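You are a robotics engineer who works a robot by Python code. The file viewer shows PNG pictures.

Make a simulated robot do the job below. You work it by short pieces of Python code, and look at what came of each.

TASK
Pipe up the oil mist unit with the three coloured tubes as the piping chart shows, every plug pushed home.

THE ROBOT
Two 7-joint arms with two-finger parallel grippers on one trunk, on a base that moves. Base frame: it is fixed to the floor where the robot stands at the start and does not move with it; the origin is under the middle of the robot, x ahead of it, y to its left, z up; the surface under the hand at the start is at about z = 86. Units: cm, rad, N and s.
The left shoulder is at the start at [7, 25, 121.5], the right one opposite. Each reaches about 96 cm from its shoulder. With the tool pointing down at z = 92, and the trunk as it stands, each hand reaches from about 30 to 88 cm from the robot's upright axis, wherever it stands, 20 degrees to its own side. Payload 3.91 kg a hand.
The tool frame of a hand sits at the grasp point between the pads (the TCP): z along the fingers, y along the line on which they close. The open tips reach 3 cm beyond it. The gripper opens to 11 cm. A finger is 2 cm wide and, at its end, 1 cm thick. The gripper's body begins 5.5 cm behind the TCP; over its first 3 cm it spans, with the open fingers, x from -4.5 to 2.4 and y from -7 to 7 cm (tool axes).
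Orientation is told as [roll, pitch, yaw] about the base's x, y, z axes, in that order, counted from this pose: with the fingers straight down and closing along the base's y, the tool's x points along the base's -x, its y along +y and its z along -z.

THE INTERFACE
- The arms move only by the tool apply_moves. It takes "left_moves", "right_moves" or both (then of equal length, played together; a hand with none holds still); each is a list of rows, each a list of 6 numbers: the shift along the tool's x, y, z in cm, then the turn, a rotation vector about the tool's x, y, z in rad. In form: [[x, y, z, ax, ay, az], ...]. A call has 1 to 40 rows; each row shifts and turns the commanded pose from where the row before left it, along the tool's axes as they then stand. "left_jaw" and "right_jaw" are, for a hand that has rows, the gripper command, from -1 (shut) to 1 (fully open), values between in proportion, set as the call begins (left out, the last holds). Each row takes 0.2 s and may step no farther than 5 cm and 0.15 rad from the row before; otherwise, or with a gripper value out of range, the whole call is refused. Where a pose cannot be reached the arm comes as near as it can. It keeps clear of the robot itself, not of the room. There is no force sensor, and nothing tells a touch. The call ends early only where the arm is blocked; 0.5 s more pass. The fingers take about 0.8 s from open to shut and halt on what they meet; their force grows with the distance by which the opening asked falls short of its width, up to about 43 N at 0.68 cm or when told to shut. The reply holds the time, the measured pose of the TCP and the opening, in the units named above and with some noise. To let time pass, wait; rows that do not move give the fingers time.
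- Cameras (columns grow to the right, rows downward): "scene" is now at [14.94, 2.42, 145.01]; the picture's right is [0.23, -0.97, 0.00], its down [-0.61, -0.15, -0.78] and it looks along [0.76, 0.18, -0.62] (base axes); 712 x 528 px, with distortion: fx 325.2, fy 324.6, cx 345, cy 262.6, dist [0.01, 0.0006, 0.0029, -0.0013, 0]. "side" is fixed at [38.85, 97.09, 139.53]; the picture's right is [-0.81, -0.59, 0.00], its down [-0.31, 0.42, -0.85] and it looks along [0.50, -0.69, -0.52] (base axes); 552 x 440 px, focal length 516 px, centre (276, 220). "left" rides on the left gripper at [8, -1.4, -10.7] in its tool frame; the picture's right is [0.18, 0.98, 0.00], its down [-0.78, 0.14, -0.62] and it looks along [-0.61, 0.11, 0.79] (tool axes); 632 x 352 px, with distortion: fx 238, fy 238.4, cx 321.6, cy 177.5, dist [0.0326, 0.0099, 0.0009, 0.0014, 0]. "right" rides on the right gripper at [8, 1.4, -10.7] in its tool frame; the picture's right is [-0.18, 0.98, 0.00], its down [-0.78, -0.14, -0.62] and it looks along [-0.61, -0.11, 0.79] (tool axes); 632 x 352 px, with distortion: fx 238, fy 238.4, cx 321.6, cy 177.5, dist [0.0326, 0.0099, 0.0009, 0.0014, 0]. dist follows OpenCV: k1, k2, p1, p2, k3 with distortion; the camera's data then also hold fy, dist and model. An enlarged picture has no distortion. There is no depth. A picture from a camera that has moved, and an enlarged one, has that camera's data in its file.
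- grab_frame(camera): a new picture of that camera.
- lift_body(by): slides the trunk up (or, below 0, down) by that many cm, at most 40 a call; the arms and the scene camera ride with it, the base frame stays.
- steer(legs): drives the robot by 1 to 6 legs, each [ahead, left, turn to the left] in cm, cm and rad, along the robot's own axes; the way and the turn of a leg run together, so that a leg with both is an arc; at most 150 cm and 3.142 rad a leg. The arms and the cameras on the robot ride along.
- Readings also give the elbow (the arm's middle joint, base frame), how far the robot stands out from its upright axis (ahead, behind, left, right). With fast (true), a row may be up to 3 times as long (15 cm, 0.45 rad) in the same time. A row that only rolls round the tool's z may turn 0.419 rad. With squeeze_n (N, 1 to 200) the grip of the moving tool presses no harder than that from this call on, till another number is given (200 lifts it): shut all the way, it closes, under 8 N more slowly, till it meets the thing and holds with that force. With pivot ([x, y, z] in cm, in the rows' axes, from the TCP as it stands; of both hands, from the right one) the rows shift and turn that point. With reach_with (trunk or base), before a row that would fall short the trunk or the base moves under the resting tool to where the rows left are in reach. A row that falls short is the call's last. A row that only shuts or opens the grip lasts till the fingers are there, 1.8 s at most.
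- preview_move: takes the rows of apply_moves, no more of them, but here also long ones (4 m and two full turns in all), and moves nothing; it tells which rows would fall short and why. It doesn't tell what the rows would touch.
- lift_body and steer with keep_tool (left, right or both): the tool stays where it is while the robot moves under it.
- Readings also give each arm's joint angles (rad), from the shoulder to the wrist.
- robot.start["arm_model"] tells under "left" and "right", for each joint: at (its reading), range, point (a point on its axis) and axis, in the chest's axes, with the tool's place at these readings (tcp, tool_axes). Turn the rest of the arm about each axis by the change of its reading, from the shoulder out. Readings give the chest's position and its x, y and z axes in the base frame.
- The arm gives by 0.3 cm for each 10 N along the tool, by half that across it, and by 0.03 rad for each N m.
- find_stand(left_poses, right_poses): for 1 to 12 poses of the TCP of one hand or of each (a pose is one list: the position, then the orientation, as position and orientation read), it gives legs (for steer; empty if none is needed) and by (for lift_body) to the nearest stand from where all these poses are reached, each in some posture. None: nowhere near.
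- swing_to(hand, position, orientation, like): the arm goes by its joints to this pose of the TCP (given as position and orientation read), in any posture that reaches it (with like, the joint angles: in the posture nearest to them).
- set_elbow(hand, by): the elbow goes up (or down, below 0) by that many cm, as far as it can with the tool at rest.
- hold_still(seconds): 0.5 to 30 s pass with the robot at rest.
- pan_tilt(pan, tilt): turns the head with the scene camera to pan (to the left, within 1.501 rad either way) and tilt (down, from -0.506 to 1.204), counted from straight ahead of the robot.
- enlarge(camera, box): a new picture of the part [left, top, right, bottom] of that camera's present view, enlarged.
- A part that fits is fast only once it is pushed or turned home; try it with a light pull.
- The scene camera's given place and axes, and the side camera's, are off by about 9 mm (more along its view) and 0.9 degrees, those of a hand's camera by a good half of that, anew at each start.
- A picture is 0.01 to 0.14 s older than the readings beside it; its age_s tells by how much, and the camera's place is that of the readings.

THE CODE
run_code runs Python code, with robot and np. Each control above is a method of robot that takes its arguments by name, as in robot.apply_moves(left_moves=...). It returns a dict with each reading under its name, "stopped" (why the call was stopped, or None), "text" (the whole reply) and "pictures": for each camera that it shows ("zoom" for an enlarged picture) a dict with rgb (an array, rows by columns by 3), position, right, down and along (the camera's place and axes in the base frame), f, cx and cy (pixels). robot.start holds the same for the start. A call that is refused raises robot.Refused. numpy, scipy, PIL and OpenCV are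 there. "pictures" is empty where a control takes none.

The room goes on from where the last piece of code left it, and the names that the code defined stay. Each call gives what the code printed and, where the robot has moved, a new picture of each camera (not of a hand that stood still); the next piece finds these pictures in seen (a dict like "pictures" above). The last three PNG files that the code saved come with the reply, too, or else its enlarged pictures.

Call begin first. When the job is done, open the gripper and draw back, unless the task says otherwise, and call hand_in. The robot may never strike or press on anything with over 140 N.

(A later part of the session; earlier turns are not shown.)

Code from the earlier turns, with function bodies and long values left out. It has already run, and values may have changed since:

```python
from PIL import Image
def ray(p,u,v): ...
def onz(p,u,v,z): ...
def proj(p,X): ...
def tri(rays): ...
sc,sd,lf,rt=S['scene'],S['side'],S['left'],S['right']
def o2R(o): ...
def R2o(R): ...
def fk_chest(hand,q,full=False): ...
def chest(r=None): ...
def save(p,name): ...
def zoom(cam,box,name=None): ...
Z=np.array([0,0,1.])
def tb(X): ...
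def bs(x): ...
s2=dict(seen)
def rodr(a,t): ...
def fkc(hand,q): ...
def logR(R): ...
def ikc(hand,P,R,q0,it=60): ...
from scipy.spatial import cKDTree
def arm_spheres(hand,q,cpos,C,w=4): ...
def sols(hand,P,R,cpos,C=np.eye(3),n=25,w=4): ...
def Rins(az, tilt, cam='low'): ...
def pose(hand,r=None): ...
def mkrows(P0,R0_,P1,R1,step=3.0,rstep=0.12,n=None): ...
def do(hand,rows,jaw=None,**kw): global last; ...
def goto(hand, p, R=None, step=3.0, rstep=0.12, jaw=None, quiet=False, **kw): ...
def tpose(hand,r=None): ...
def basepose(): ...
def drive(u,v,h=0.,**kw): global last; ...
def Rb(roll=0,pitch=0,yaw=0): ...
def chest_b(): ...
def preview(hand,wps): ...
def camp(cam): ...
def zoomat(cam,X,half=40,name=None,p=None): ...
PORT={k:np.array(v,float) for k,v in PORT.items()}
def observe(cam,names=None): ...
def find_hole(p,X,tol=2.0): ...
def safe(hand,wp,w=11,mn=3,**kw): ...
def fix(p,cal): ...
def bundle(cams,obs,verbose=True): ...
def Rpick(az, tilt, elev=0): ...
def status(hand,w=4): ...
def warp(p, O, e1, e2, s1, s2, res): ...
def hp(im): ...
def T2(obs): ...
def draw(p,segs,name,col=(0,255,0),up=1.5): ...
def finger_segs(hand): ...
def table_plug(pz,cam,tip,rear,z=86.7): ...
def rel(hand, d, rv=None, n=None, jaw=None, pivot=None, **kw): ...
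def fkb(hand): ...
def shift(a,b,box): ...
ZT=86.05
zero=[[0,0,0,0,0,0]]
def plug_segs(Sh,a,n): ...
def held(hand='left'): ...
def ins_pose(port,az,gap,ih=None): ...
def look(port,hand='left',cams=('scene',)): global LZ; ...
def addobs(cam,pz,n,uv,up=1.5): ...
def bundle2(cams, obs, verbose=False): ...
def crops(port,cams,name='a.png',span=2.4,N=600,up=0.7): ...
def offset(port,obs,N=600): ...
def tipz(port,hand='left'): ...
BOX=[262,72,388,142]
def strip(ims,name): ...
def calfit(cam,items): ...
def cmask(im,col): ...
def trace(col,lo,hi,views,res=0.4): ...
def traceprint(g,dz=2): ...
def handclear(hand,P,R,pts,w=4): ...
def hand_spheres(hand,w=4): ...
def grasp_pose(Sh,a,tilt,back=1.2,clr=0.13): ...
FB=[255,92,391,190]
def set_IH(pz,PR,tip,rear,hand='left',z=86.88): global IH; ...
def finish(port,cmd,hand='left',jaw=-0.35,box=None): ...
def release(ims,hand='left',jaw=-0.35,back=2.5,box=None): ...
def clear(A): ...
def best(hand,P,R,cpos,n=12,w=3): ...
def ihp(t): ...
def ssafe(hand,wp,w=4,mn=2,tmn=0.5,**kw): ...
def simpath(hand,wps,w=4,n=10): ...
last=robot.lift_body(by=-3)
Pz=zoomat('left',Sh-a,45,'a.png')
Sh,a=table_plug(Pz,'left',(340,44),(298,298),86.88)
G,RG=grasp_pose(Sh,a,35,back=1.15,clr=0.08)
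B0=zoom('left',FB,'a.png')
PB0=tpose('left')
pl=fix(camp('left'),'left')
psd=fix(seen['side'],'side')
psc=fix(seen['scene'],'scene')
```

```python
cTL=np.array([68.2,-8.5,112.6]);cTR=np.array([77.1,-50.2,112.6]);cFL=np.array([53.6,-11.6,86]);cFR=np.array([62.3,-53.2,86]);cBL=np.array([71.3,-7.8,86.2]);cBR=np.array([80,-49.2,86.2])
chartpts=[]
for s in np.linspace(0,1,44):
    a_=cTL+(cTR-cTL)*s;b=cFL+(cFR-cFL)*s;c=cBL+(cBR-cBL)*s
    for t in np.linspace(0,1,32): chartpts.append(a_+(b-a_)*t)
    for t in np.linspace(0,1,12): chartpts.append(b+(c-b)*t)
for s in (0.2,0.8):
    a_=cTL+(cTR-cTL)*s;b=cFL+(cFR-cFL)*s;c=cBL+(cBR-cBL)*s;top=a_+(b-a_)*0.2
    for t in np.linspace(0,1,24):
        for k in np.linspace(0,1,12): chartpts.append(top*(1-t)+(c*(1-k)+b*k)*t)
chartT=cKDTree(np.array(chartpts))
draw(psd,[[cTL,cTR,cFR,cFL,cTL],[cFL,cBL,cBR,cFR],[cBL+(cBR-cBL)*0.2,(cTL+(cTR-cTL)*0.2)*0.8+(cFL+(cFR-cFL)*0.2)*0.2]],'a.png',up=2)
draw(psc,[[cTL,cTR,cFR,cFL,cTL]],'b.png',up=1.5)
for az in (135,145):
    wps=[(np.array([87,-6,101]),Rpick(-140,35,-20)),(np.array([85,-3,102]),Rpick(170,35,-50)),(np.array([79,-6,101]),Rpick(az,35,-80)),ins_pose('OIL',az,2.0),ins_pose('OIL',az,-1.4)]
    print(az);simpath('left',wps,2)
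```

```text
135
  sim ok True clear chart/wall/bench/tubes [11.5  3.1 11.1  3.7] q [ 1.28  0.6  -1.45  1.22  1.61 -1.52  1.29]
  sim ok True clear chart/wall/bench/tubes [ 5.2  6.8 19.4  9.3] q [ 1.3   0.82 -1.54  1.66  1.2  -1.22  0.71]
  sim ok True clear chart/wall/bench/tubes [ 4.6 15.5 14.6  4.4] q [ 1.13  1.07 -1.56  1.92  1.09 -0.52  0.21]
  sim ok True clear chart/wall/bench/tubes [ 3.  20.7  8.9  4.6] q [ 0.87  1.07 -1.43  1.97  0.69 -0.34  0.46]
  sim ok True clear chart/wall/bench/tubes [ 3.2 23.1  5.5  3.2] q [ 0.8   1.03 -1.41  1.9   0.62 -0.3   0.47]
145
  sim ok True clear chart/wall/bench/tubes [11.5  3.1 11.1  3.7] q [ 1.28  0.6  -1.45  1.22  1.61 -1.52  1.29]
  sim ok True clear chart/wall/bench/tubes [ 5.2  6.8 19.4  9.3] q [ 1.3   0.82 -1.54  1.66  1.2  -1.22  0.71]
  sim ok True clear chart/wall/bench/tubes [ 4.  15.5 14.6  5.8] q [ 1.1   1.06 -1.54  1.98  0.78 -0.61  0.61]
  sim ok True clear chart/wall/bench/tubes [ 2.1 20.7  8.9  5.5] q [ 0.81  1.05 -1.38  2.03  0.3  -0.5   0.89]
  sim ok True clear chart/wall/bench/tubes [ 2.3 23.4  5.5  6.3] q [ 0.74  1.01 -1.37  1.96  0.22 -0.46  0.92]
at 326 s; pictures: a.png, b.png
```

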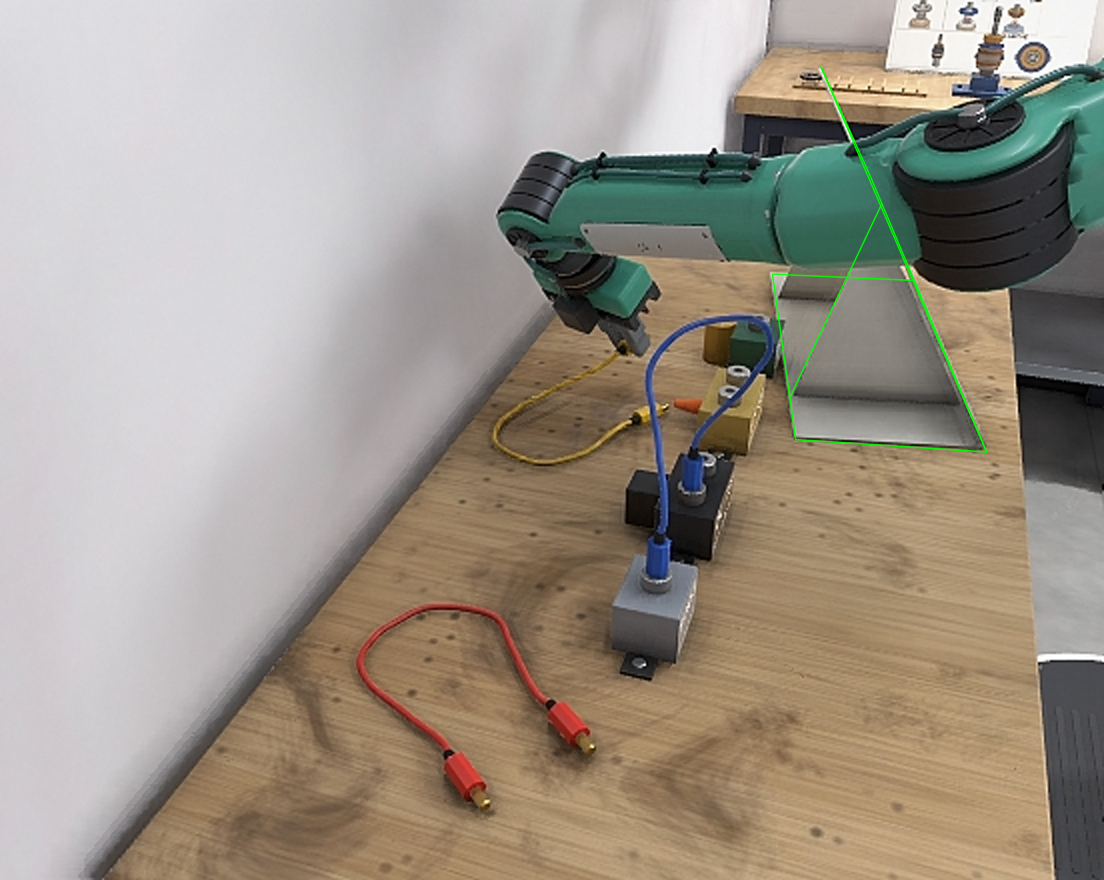

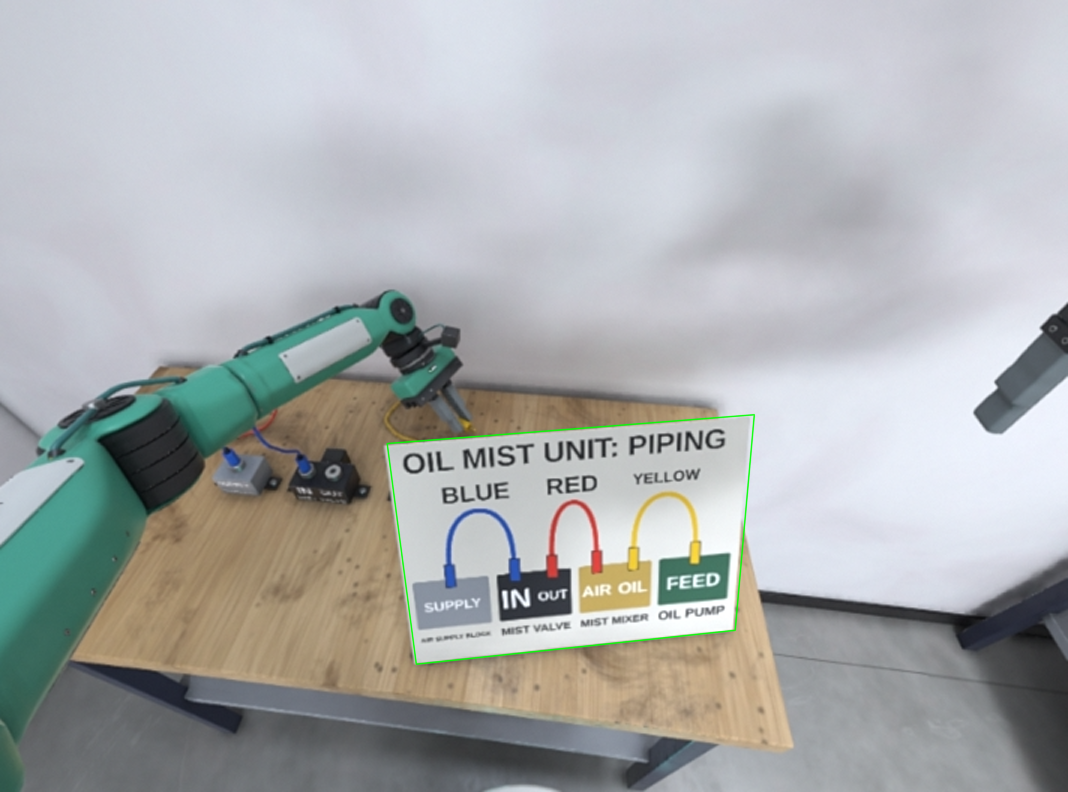

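```python
az=140
wps=[(np.array([87,-6,101]),Rpick(-140,35,-20)),(np.array([85,-3,102]),Rpick(170,35,-50)),(np.array([79,-6,101]),Rpick(az,35,-80)),ins_pose('OIL',az,2.0)]
for i,wp in enumerate(wps):
    if not ssafe('left',wp,2,step=0.8,rstep=0.05): break
    if i==1: zoomat('side',[86,-3,95],70,'a.png')
status('left');zoomat('side',[86,-3,95],70,'b.png')
```

```text
sim ok True clear chart/wall/bench/tubes [11.5  3.1 11.1  3.7] q [ 1.28  0.6  -1.45  1.22  1.61 -1.52  1.29]
  preview: every row is in reach
left at [ 86.94  -6.07 101.08] err [-0.06 -0.07  0.08] rot err [-0.    -0.002 -0.001] w 1.55 q [ 1.29  0.6  -1.45  1.24  1.62 -1.52  1.31]
  sim ok True clear chart/wall/bench/tubes [ 5.2  6.8 19.5  9.4] q [ 1.31  0.82 -1.55  1.66  1.2  -1.22  0.71]
  preview: every row is in reach
left at [ 85.11  -2.93 102.04] err [0.11 0.07 0.04] rot err [ 0.002  0.003 -0.004] w 1.55 q [ 1.3   0.83 -1.53  1.68  1.19 -1.22  0.73]
  sim ok True clear chart/wall/bench/tubes [ 4.3 15.4 14.6  5.6] q [ 1.11  1.06 -1.54  1.95  0.91 -0.56  0.42]
  preview: every row is in reach
left at [ 78.92  -6.06 101.05] err [-0.08 -0.06  0.05] rot err [-0.002  0.004  0.005] w 1.55 q [ 1.11  1.07 -1.54  1.97  0.89 -0.56  0.43]
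  sim ok True clear chart/wall/bench/tubes [ 2.5 20.8  8.9  5.3] q [ 0.82  1.05 -1.38  1.99  0.46 -0.42  0.69]
  preview: every row is in reach
left at [75.97 -8.44 97.74] err [ 0.   -0.   -0.11] rot err [-0.005 -0.004 -0.002] w 1.55 q [ 0.81  1.06 -1.38  2.01  0.45 -0.44  0.7 ]
left clear chart/wall/bench [ 1.9 23.1  9.2  5.9] elbow [ 42.5  30.1 119.7] chest [ 20.4 -29.1 134. ] q [ 0.81  1.06 -1.38  2.01  0.45 -0.44  0.7 ]
at 339 s; pictures: scene, left, side, a.png, b.png
```

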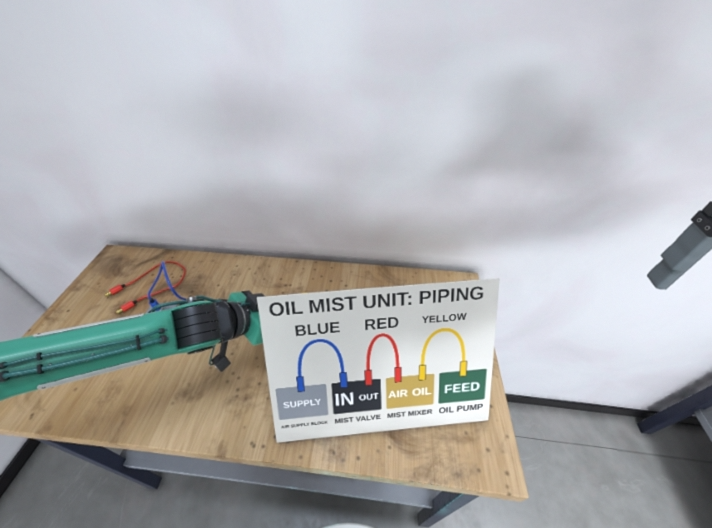

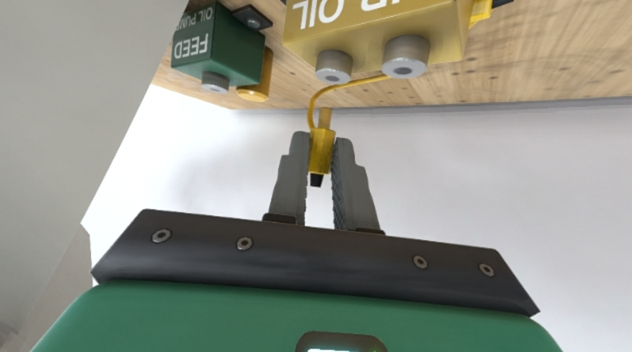

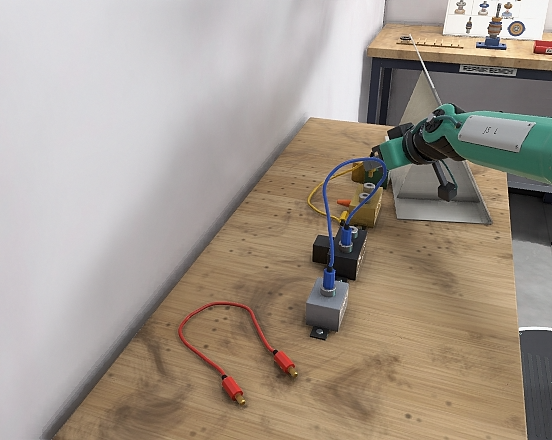

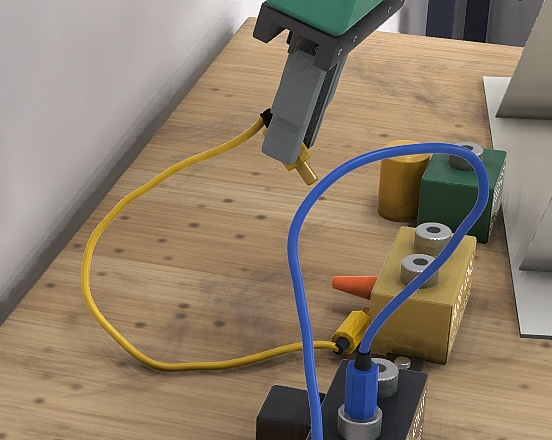

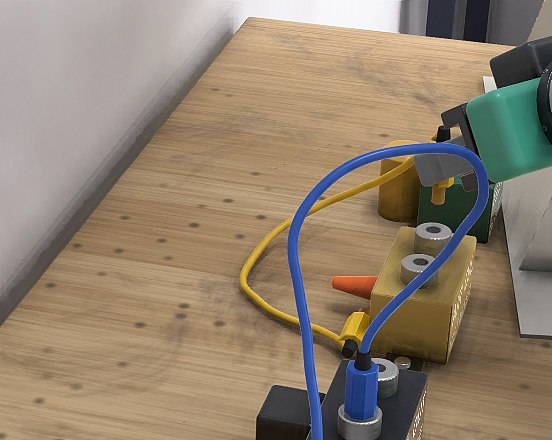

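```python
goto('left',*ins_pose('OIL',az,0.7),step=0.6);status('left')
look('OIL',cams=('side',));crops('OIL',['left','side'],'a.png')
```

```text
left at [75.91 -8.38 96.61] err [-0.06  0.06  0.06] rot err [ 0.005 -0.004  0.001] w 1.55 q [ 0.78  1.05 -1.37  1.98  0.43 -0.41  0.71]
left clear chart/wall/bench [ 2.5 23.1  7.9  5.9] elbow [ 42.3  30.  118.6] chest [ 20.4 -29.1 134. ] q [ 0.78  1.05 -1.37  1.98  0.43 -0.41  0.71]
tip - port [-0.08  0.04  0.75] axis [-0.005 -0.003 -1.   ]
at 340 s; pictures: scene, left, side, b.png, a.png
```

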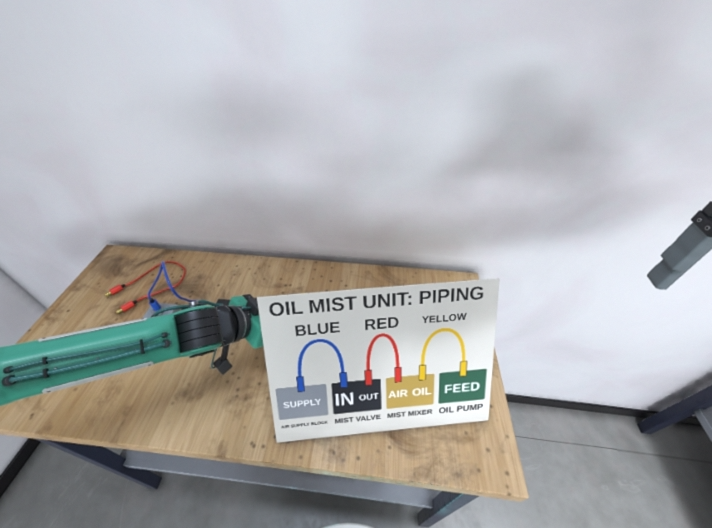

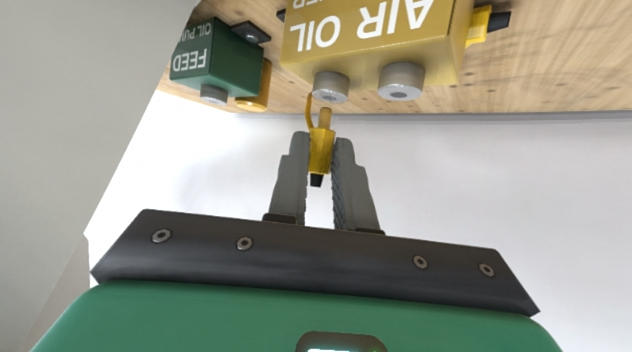

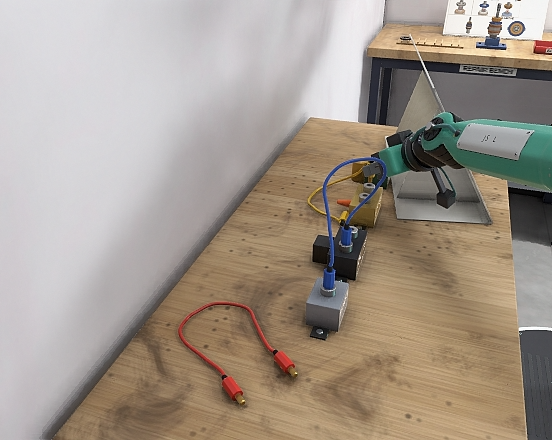

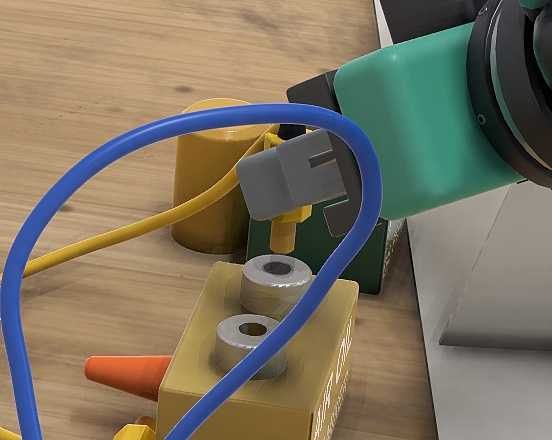

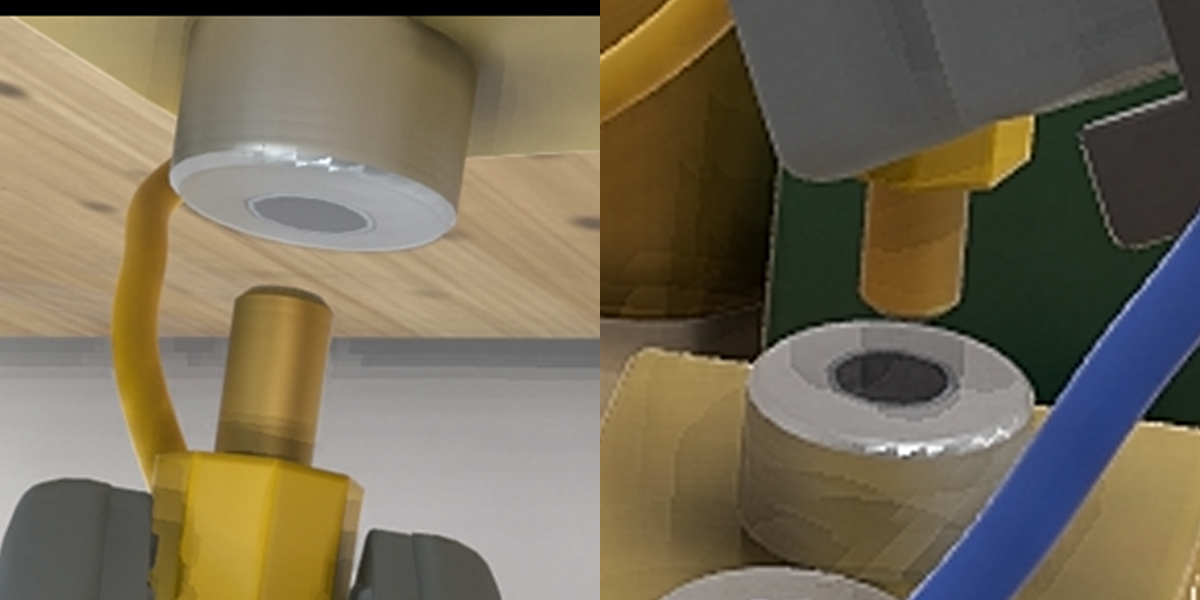

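```python
d=offset('OIL',{'left':((310,213),(284,296)),'side':((892,376),(909,299))})
rel('left',[-d[0],-d[1],-(d[2]-0.25)],n=3)
look('OIL',cams=('side',));crops('OIL',['left','side'],'a.png')
```

```text
tip - hole [-0.06 -0.08  0.67] [0.01, 0.01]
tip - port [0.01 0.17 0.27] axis [-0.004 -0.003 -1.   ]
at 340 s; pictures: scene, left, side, b.png, a.png
```

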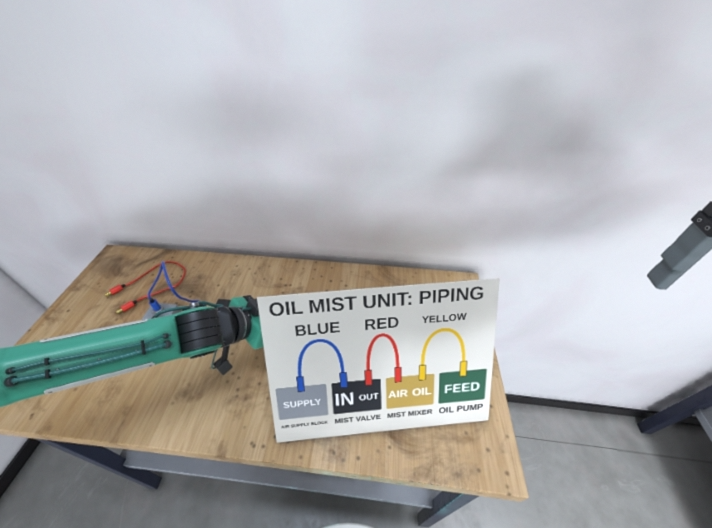

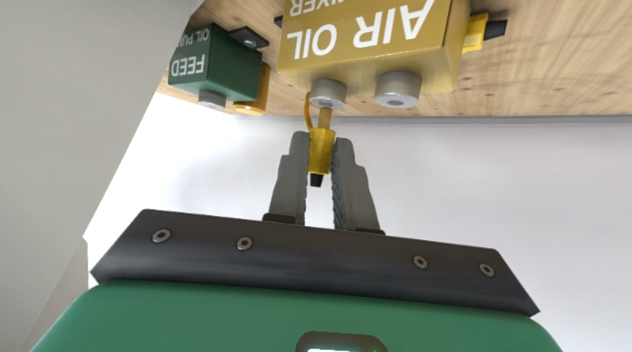

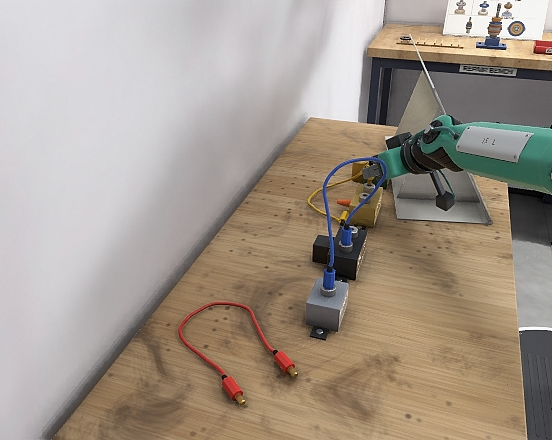

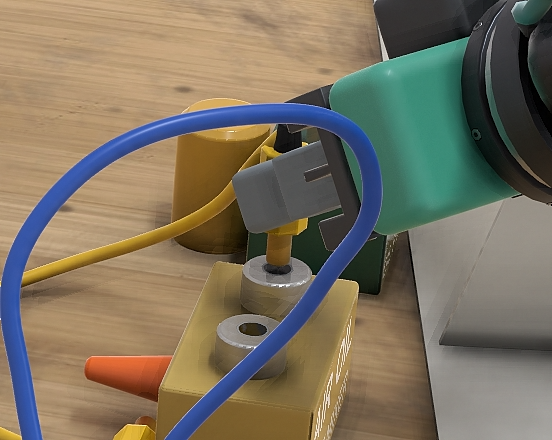

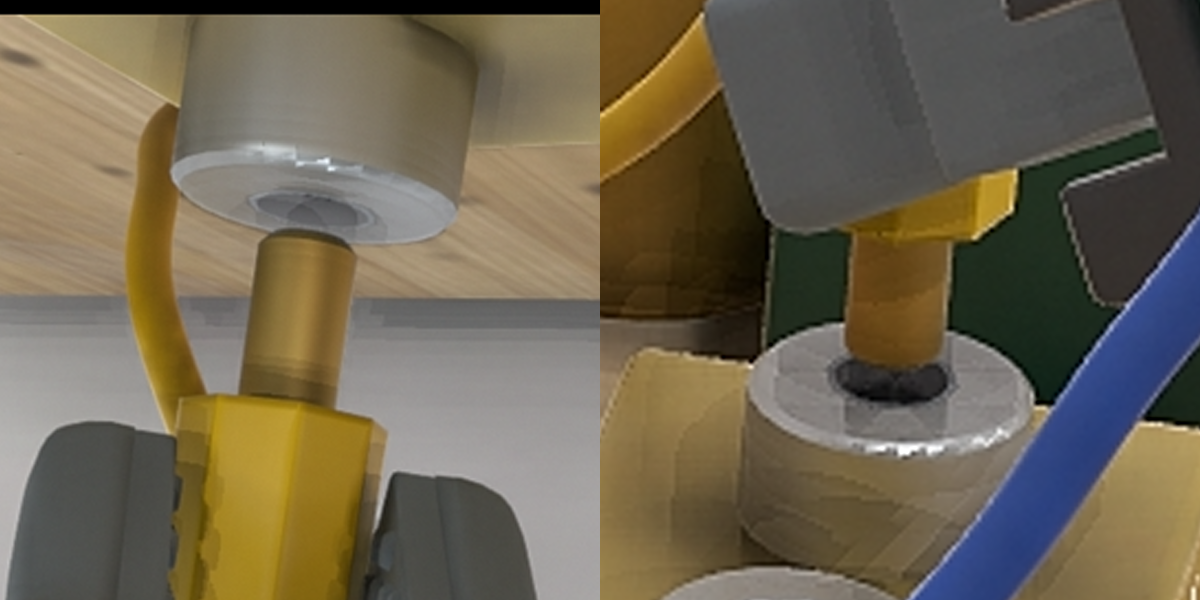

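```python
d=offset('OIL',{'left':((311,210),(307,239)),'side':((892,376),(894,349))})
def push(port,d,hand='left',box=None):
    box=box or BOX
    rel(hand,[-d[0],-d[1],-(d[2]+0.2)],n=3);ims=[]
    for dz in (0.45,0.45,0.45,0.35):
        rel(hand,[0,0,-dz],n=3);print(tipz(port,hand),last[hand+'_width']);ims.append(zoom(hand,box)['rgb'])
    strip(ims,'a.png')
push('OIL',d);zoomat('side',PORT['OIL']+Z*2,37,'b.png')
```

```text
tip - hole [ 0.01 -0.    0.23] [0.01, 0.01]
[-0.09  0.05 -0.5 ] 1.55
[-0.07  0.19 -0.69] 1.55
[-0.03  0.14 -0.86] 1.55
[-0.03  0.11 -0.95] 1.55
at 345 s; pictures: scene, left, side, a.png, b.png
```

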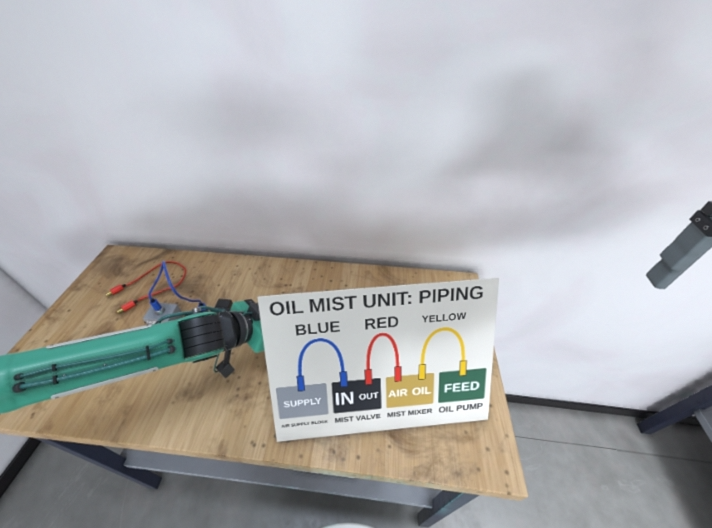

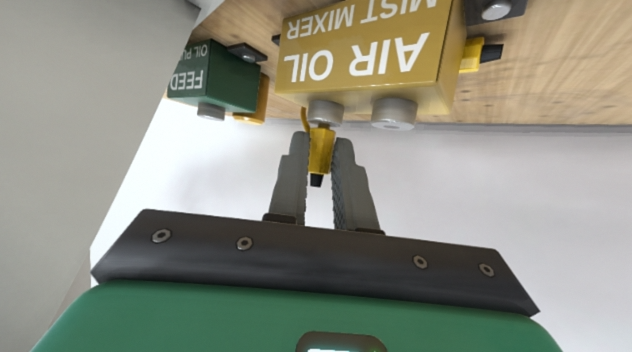

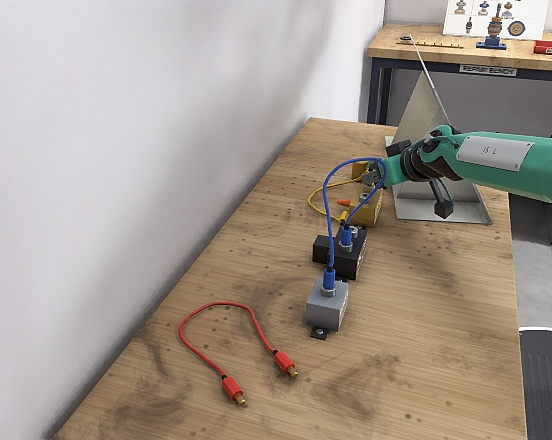

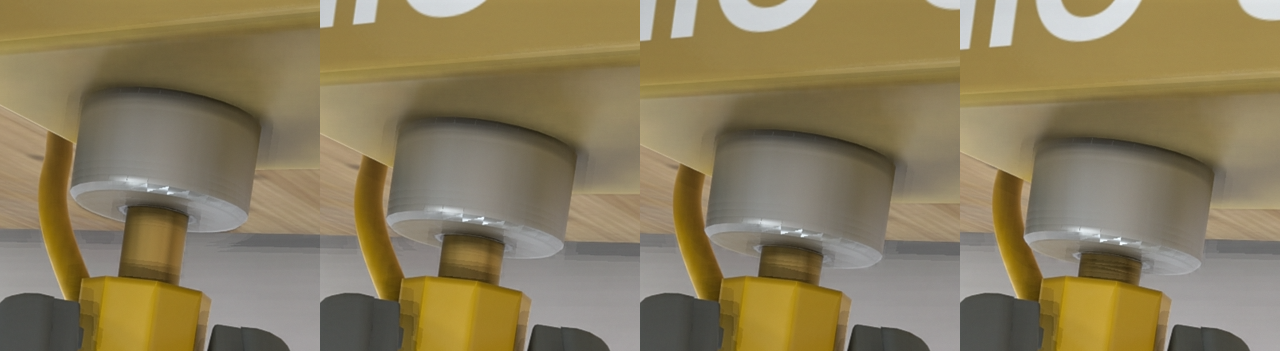

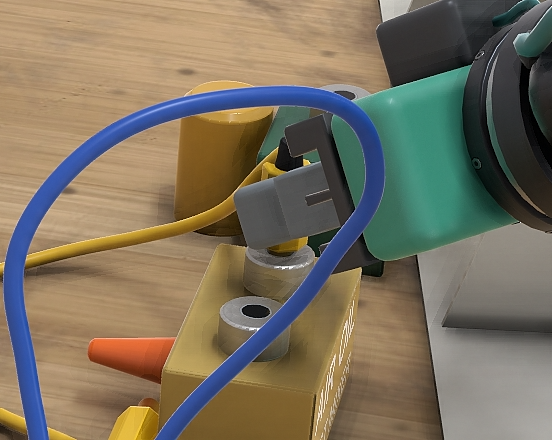

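```python
ims=[];cmd=-1.9
for dz in (0.2,0.2):
    rel('left',[0,0,-dz],n=3);cmd-=dz;tz=tipz('OIL');print(cmd,tz,last['left_width']);ims.append(zoom('left',BOX)['rgb'])
    if tz[2]<-1.25: break
strip(ims,'a.png')
```

```text
-2.1 [-0.1  0.2 -1.4] 1.55
at 346 s; pictures: scene, left, side, a.png
```

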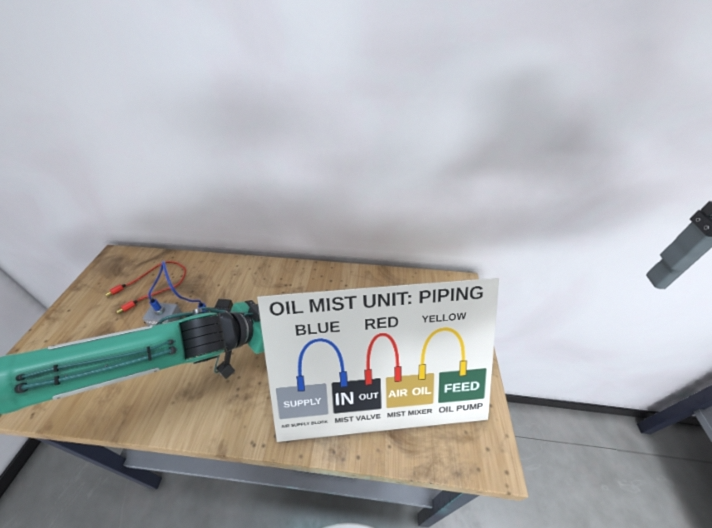

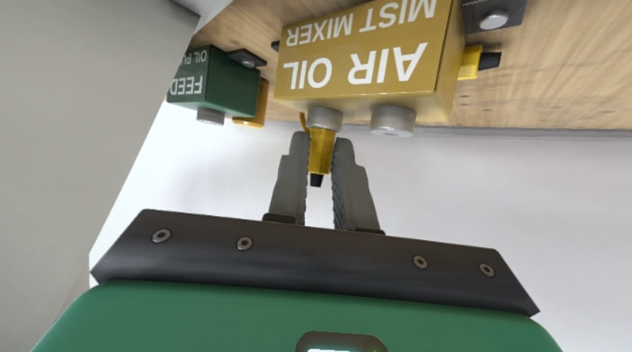

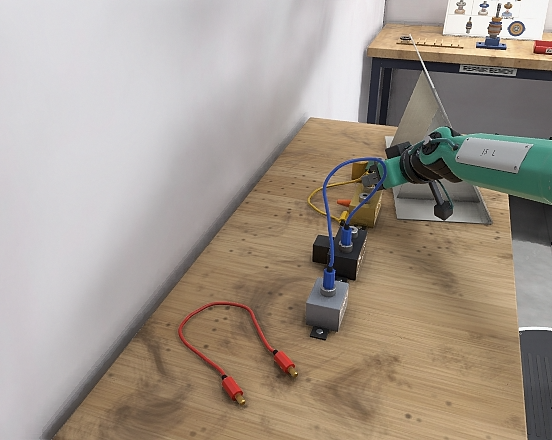

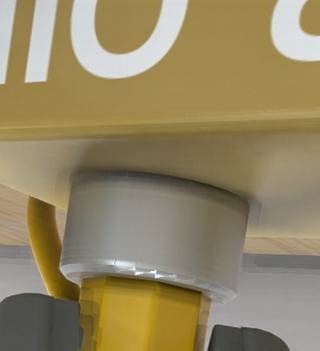

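```python
ims=finish('OIL',cmd);h=release(ims,back=2.0)
rel('left',h*1+Z*3)
simpath('left',[(np.array([76,-3,104]),Rins(140,45)),(np.array([85,0,105]),Rpick(170,10)),(np.array([86,-2,101]),Rpick(-130,15))])
zoomat('side',[84,-5,91],45,'b.png')
```

```text
-2.2 [-0.1   0.21 -1.4 ] 1.55
-1.15 [ 0.02  0.1  -1.53] 1.55
-1.45 [ 0.01  0.12 -1.53] 1.55
  sim ok True clear chart/wall/bench/tubes [ 2.5 22.8  9.6  3.2] q [ 1.16  1.19 -1.56  2.06  0.99 -0.56  0.37]
  sim ok True clear chart/wall/bench/tubes [ 4.   8.4 19.1  5.2] q [ 1.44  0.7  -1.62  1.37  1.58 -1.57  0.48]
  sim ok True clear chart/wall/bench/tubes [10.7  7.4 19.1  8.8] q [ 1.34  0.7  -1.56  1.28  1.7  -1.42  1.41]
at 352 s; pictures: scene, left, side, a.png, b.png
```

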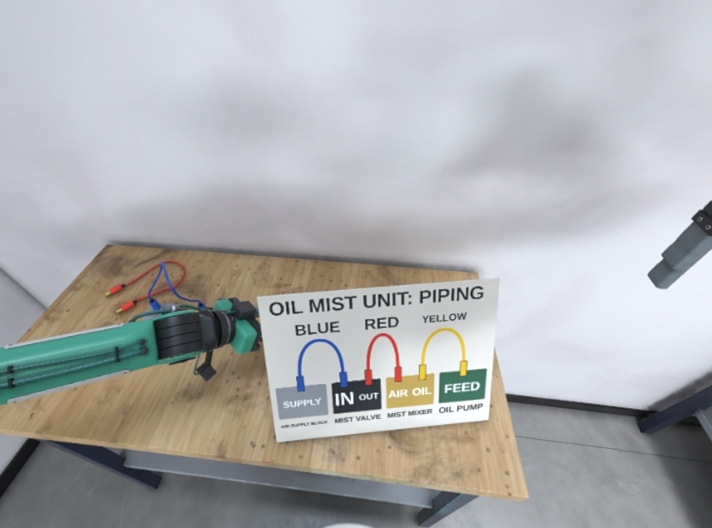

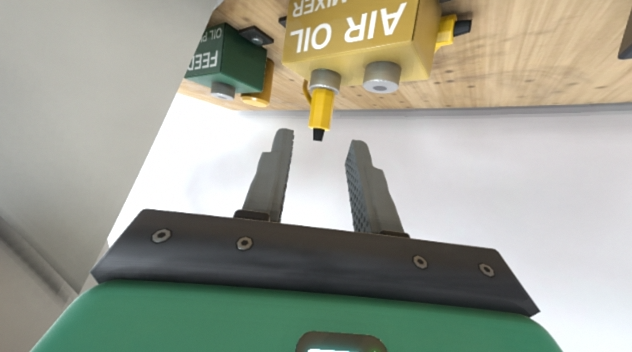

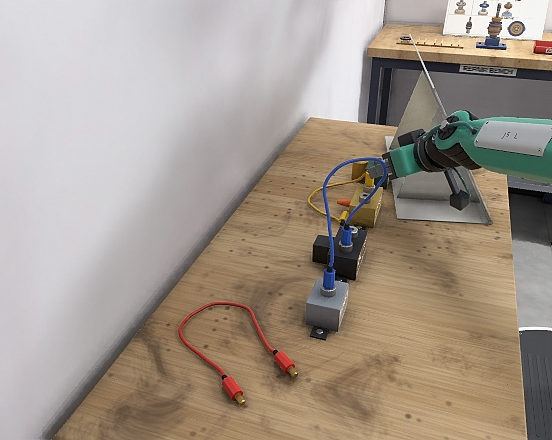

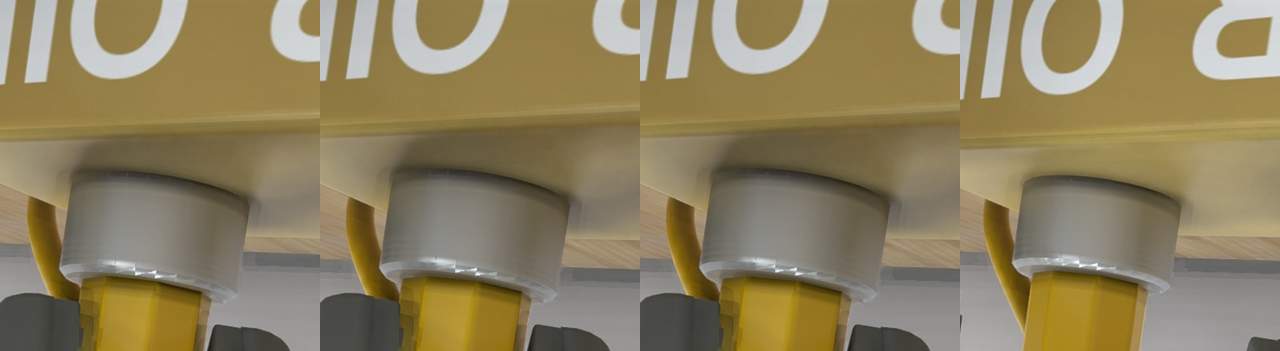

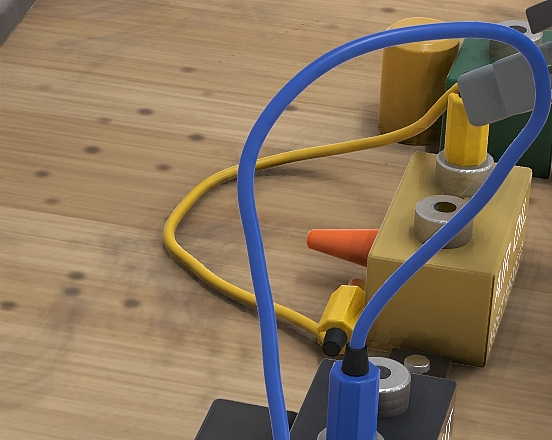

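```python
for wp in [(np.array([76,-3,104]),Rins(140,45)),(np.array([85,0,105]),Rpick(170,10)),(np.array([85,1,101]),Rpick(-100,10))]:
    if not ssafe('left',wp,step=1.5): break
Pz=zoomat('left',[83,-3,87],60,'a.png')
```

```text
sim ok True clear chart/wall/bench/tubes [ 2.5 22.8  9.6  3.2] q [ 1.16  1.19 -1.56  2.06  0.99 -0.56  0.37]
  preview: every row is in reach
left at [ 75.99  -2.91 104.01] err [-0.01  0.09  0.01] rot err [ 0.003  0.003 -0.001] w 3.55 q [ 1.14  1.2  -1.53  2.07  0.98 -0.56  0.38]
  sim ok True clear chart/wall/bench/tubes [ 4.   8.4 19.1  5.1] q [ 1.43  0.7  -1.6   1.37  1.57 -1.58  0.48]
  preview: every row is in reach
left at [ 85.02   0.09 104.88] err [ 0.02  0.09 -0.12] rot err [ 0.004 -0.006 -0.002] w 3.55 q [ 1.45  0.71 -1.63  1.39  1.59 -1.58  0.49]
  sim ok True clear chart/wall/bench/tubes [10.5  8.2 19.5  8.3] q [ 1.35  0.82 -1.59  1.44  1.61 -1.3   1.98]
  preview: every row is in reach
left at [ 84.94   0.94 100.9 ] err [-0.06 -0.06 -0.1 ] rot err [-0.002  0.005  0.001] w 3.55 q [ 1.33  0.82 -1.57  1.45  1.59 -1.3   2.  ]
at 360 s; pictures: scene, left, side, a.png
```

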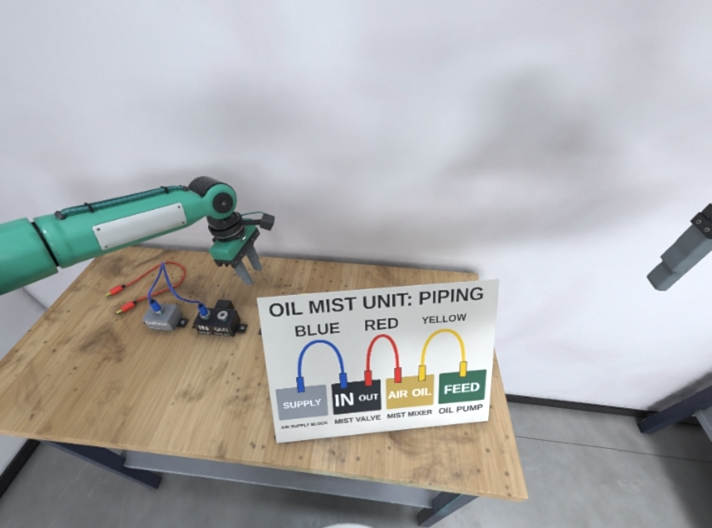

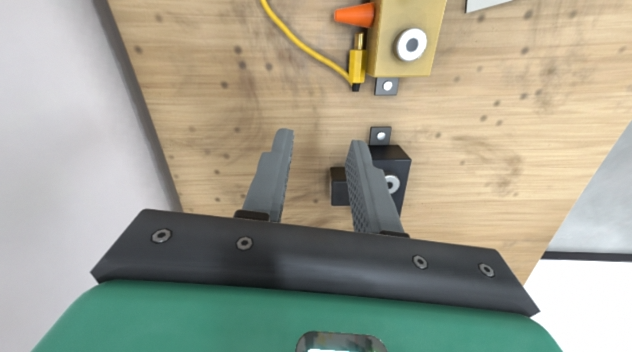

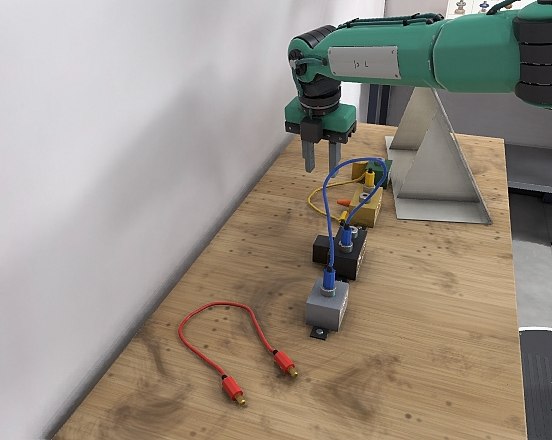

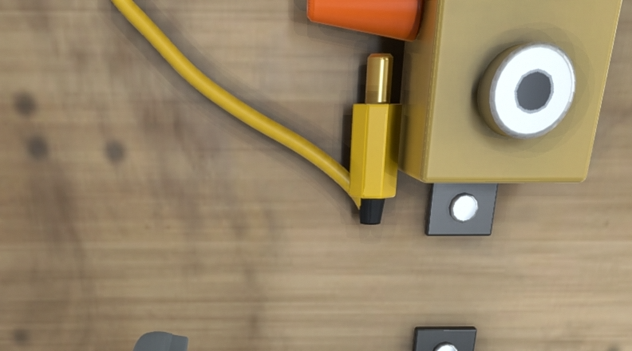

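```python
q=fix(Pz,'left')
print([tb(onz(q,*uv,86.35)).round(1) for uv in [(350,185),(300,142),(240,108),(180,65),(122,3)]],'nozzle',tb(onz(q,310,10,88.3)).round(1),'boot',tb(onz(q,371,222,86.9)).round(1))
q=fix(seen['left'],'left');print(tb(onz(q,275,20,86.35)).round(1),tb(onz(q,263,0,86.35)).round(1))
ssafe('left',(np.array([86.8,-5,96]),Rpick(140,0)),step=1.5,jaw=-0.5)
Pz=zoomat('left',[86.8,-5,86.3],60,'a.png')
```

```text
[array([81.8, -2.4, 86.4]), array([83.6, -3.8, 86.4]), array([85.6, -4.8, 86.4]), array([87.5, -6. , 86.4]), array([89.2, -7.7, 86.4])] nozzle [83.5 -7.4 88.3] boot [81.  -1.3 86.9]
[88.9 -7.3 86.4] [89.8 -8.7 86.4]
  sim ok True clear chart/wall/bench/tubes [ 8.5  9.4 15.1  8.2] q [ 1.33  0.62 -1.69  1.34  1.43 -1.28  0.05]
  preview: every row is in reach
left at [86.85 -5.01 96.18] err [ 0.05 -0.01  0.18] rot err [-0.002 -0.004 -0.001] w 2.75 q [ 1.34  0.63 -1.68  1.37  1.43 -1.29  0.07]
at 364 s; pictures: scene, left, side, a.png
```

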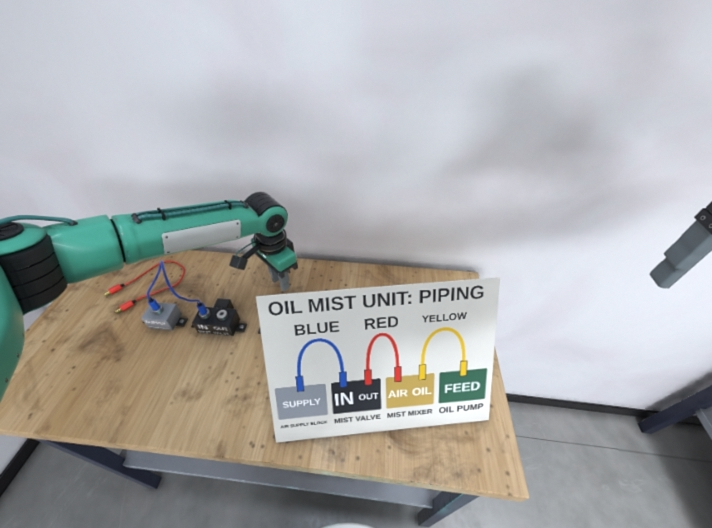

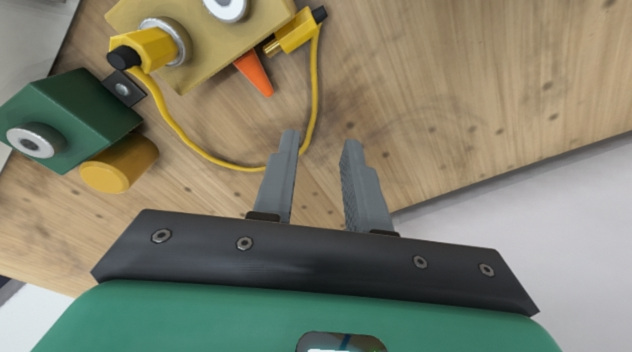

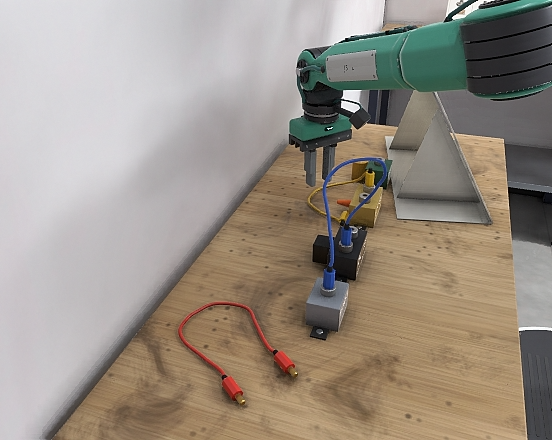

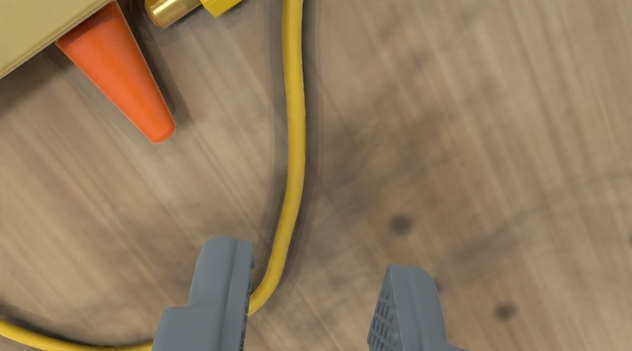

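```python
q=fix(Pz,'left');g0=tb(onz(q,297,150,86.35));g1=tb(onz(q,291,205,86.35));g2=tb(onz(q,280,255,86.35));print(g0,g1,g2,'nozzle',tb(onz(q,163,135,88.3)))
azt=np.degrees(np.arctan2(*(g0-g2)[1::-1]));print(azt)
Rt=Rpick(azt,0);G=np.array([g1[0],g1[1],ZT+3.1])
goto('left',G+Z*2,Rt,step=1,jaw=-0.6)
goto('left',G,Rt,step=0.5);status('left')
zoom('left',FB,'a.png')
do('left',zero*5,jaw=-0.955);print(last['left_width'])
rel('left',[0,0,0.4]);zoom('left',FB,'b.png')
```

```text
[85.928 -5.155 86.35 ] [87.309 -6.178 86.35 ] [88.606 -7.359 86.35 ] nozzle [83.276 -7.593 88.3  ]
140.55141869855478
left at [87.46 -6.13 91.08] err [ 0.15  0.05 -0.07] rot err [ 0.003  0.004 -0.003] w 2.24 q [ 1.27  0.56 -1.7   1.27  1.41 -1.21  0.06]
left at [87.25 -6.22 89.29] err [-0.06 -0.04  0.14] rot err [-0.002 -0.     0.005] w 2.24 q [ 1.25  0.55 -1.71  1.24  1.39 -1.19  0.04]
left clear chart/wall/bench [7.9 9.7 8.7 5.2] elbow [ 60.   15.6 122.5] chest [ 20.6 -29.2 133.7] q [ 1.25  0.55 -1.71  1.24  1.39 -1.19  0.04]
0.46
at 368 s; pictures: scene, left, side, a.png, b.png
```

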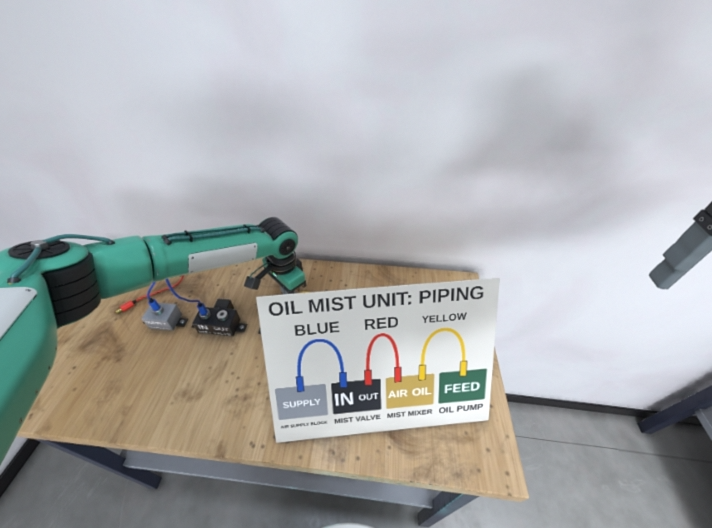

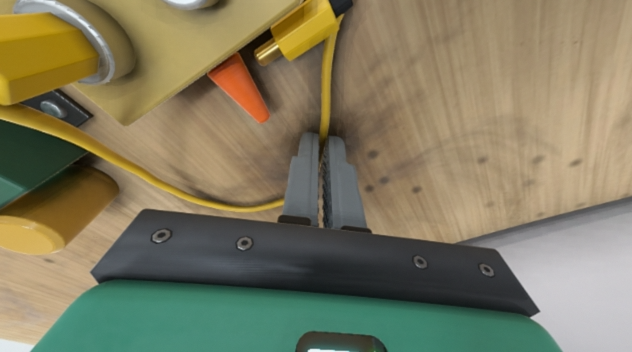

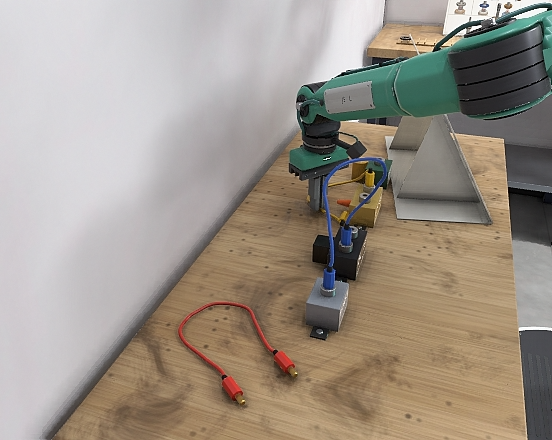

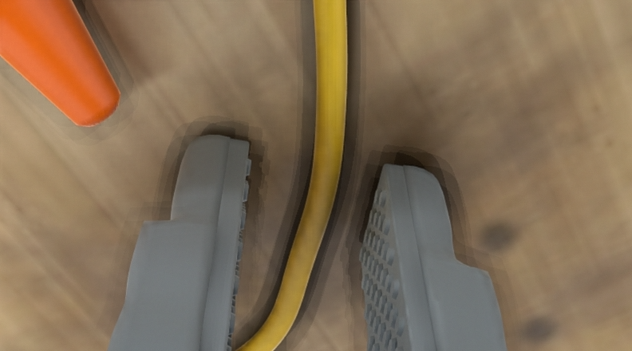

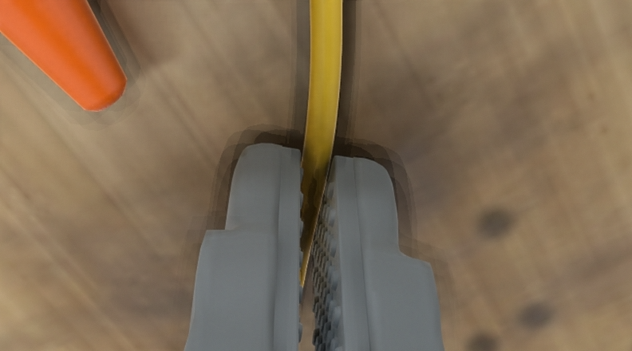

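```python
z_=89.6;ims=[]
for p_,az_ in [((90,-2),125),((90.5,2.5),118),((94,2.5),115),((93.5,-5),115)]:
    if not ssafe('left',(np.array([*p_,z_]),Rpick(az_,0)),1,mn=1.5,step=0.6,rstep=0.04): break
    ims.append(zoomat('side',[88,0,88],45)['rgb'])
Image.fromarray(np.vstack([np.hstack(ims[:2]),np.hstack(ims[2:])]) if len(ims)==4 else np.hstack(ims)).save('a.png')
```

```text
sim ok True clear chart/wall/bench/tubes [8.6 6.3 8.7 4.2] q [ 1.25  0.55 -1.69  1.09  1.45 -1.19 -0.38]
  preview: every row is in reach
left at [89.97 -2.27 89.57] err [-0.03 -0.27 -0.03] rot err [-0.001  0.002 -0.004] w 0.46 q [ 1.25  0.55 -1.7   1.12  1.44 -1.19 -0.36]
  sim ok True clear chart/wall/bench/tubes [11.3  5.6  8.7  2.6] q [ 1.25  0.59 -1.69  1.05  1.48 -1.18 -0.6 ]
  preview: every row is in reach
left at [90.45  2.49 89.61] err [-0.05 -0.01  0.01] rot err [-0.004 -0.001 -0.   ] w 0.46 q [ 1.24  0.6  -1.68  1.08  1.46 -1.18 -0.58]
  sim ok True clear chart/wall/bench/tubes [13.3  2.1  8.7  2.6] q [ 1.24  0.49 -1.65  0.84  1.51 -1.2  -0.76]
  preview: every row is in reach
left at [93.98  2.5  89.56] err [-0.02 -0.   -0.04] rot err [ 0.001  0.001 -0.   ] w 0.46 q [ 1.26  0.51 -1.68  0.88  1.52 -1.19 -0.74]
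  sim ok True clear chart/wall/bench/tubes [9.3 2.2 8.7 4. ] q [ 1.26  0.41 -1.7   0.89  1.5  -1.2  -0.62]
  preview: every row is in reach
left at [93.39 -5.02 89.61] err [-0.11 -0.02  0.01] rot err [ 0.002  0.002 -0.   ] w 0.46 q [ 1.27  0.43 -1.7   0.93  1.49 -1.2  -0.6 ]
at 377 s; pictures: scene, left, side, a.png
```

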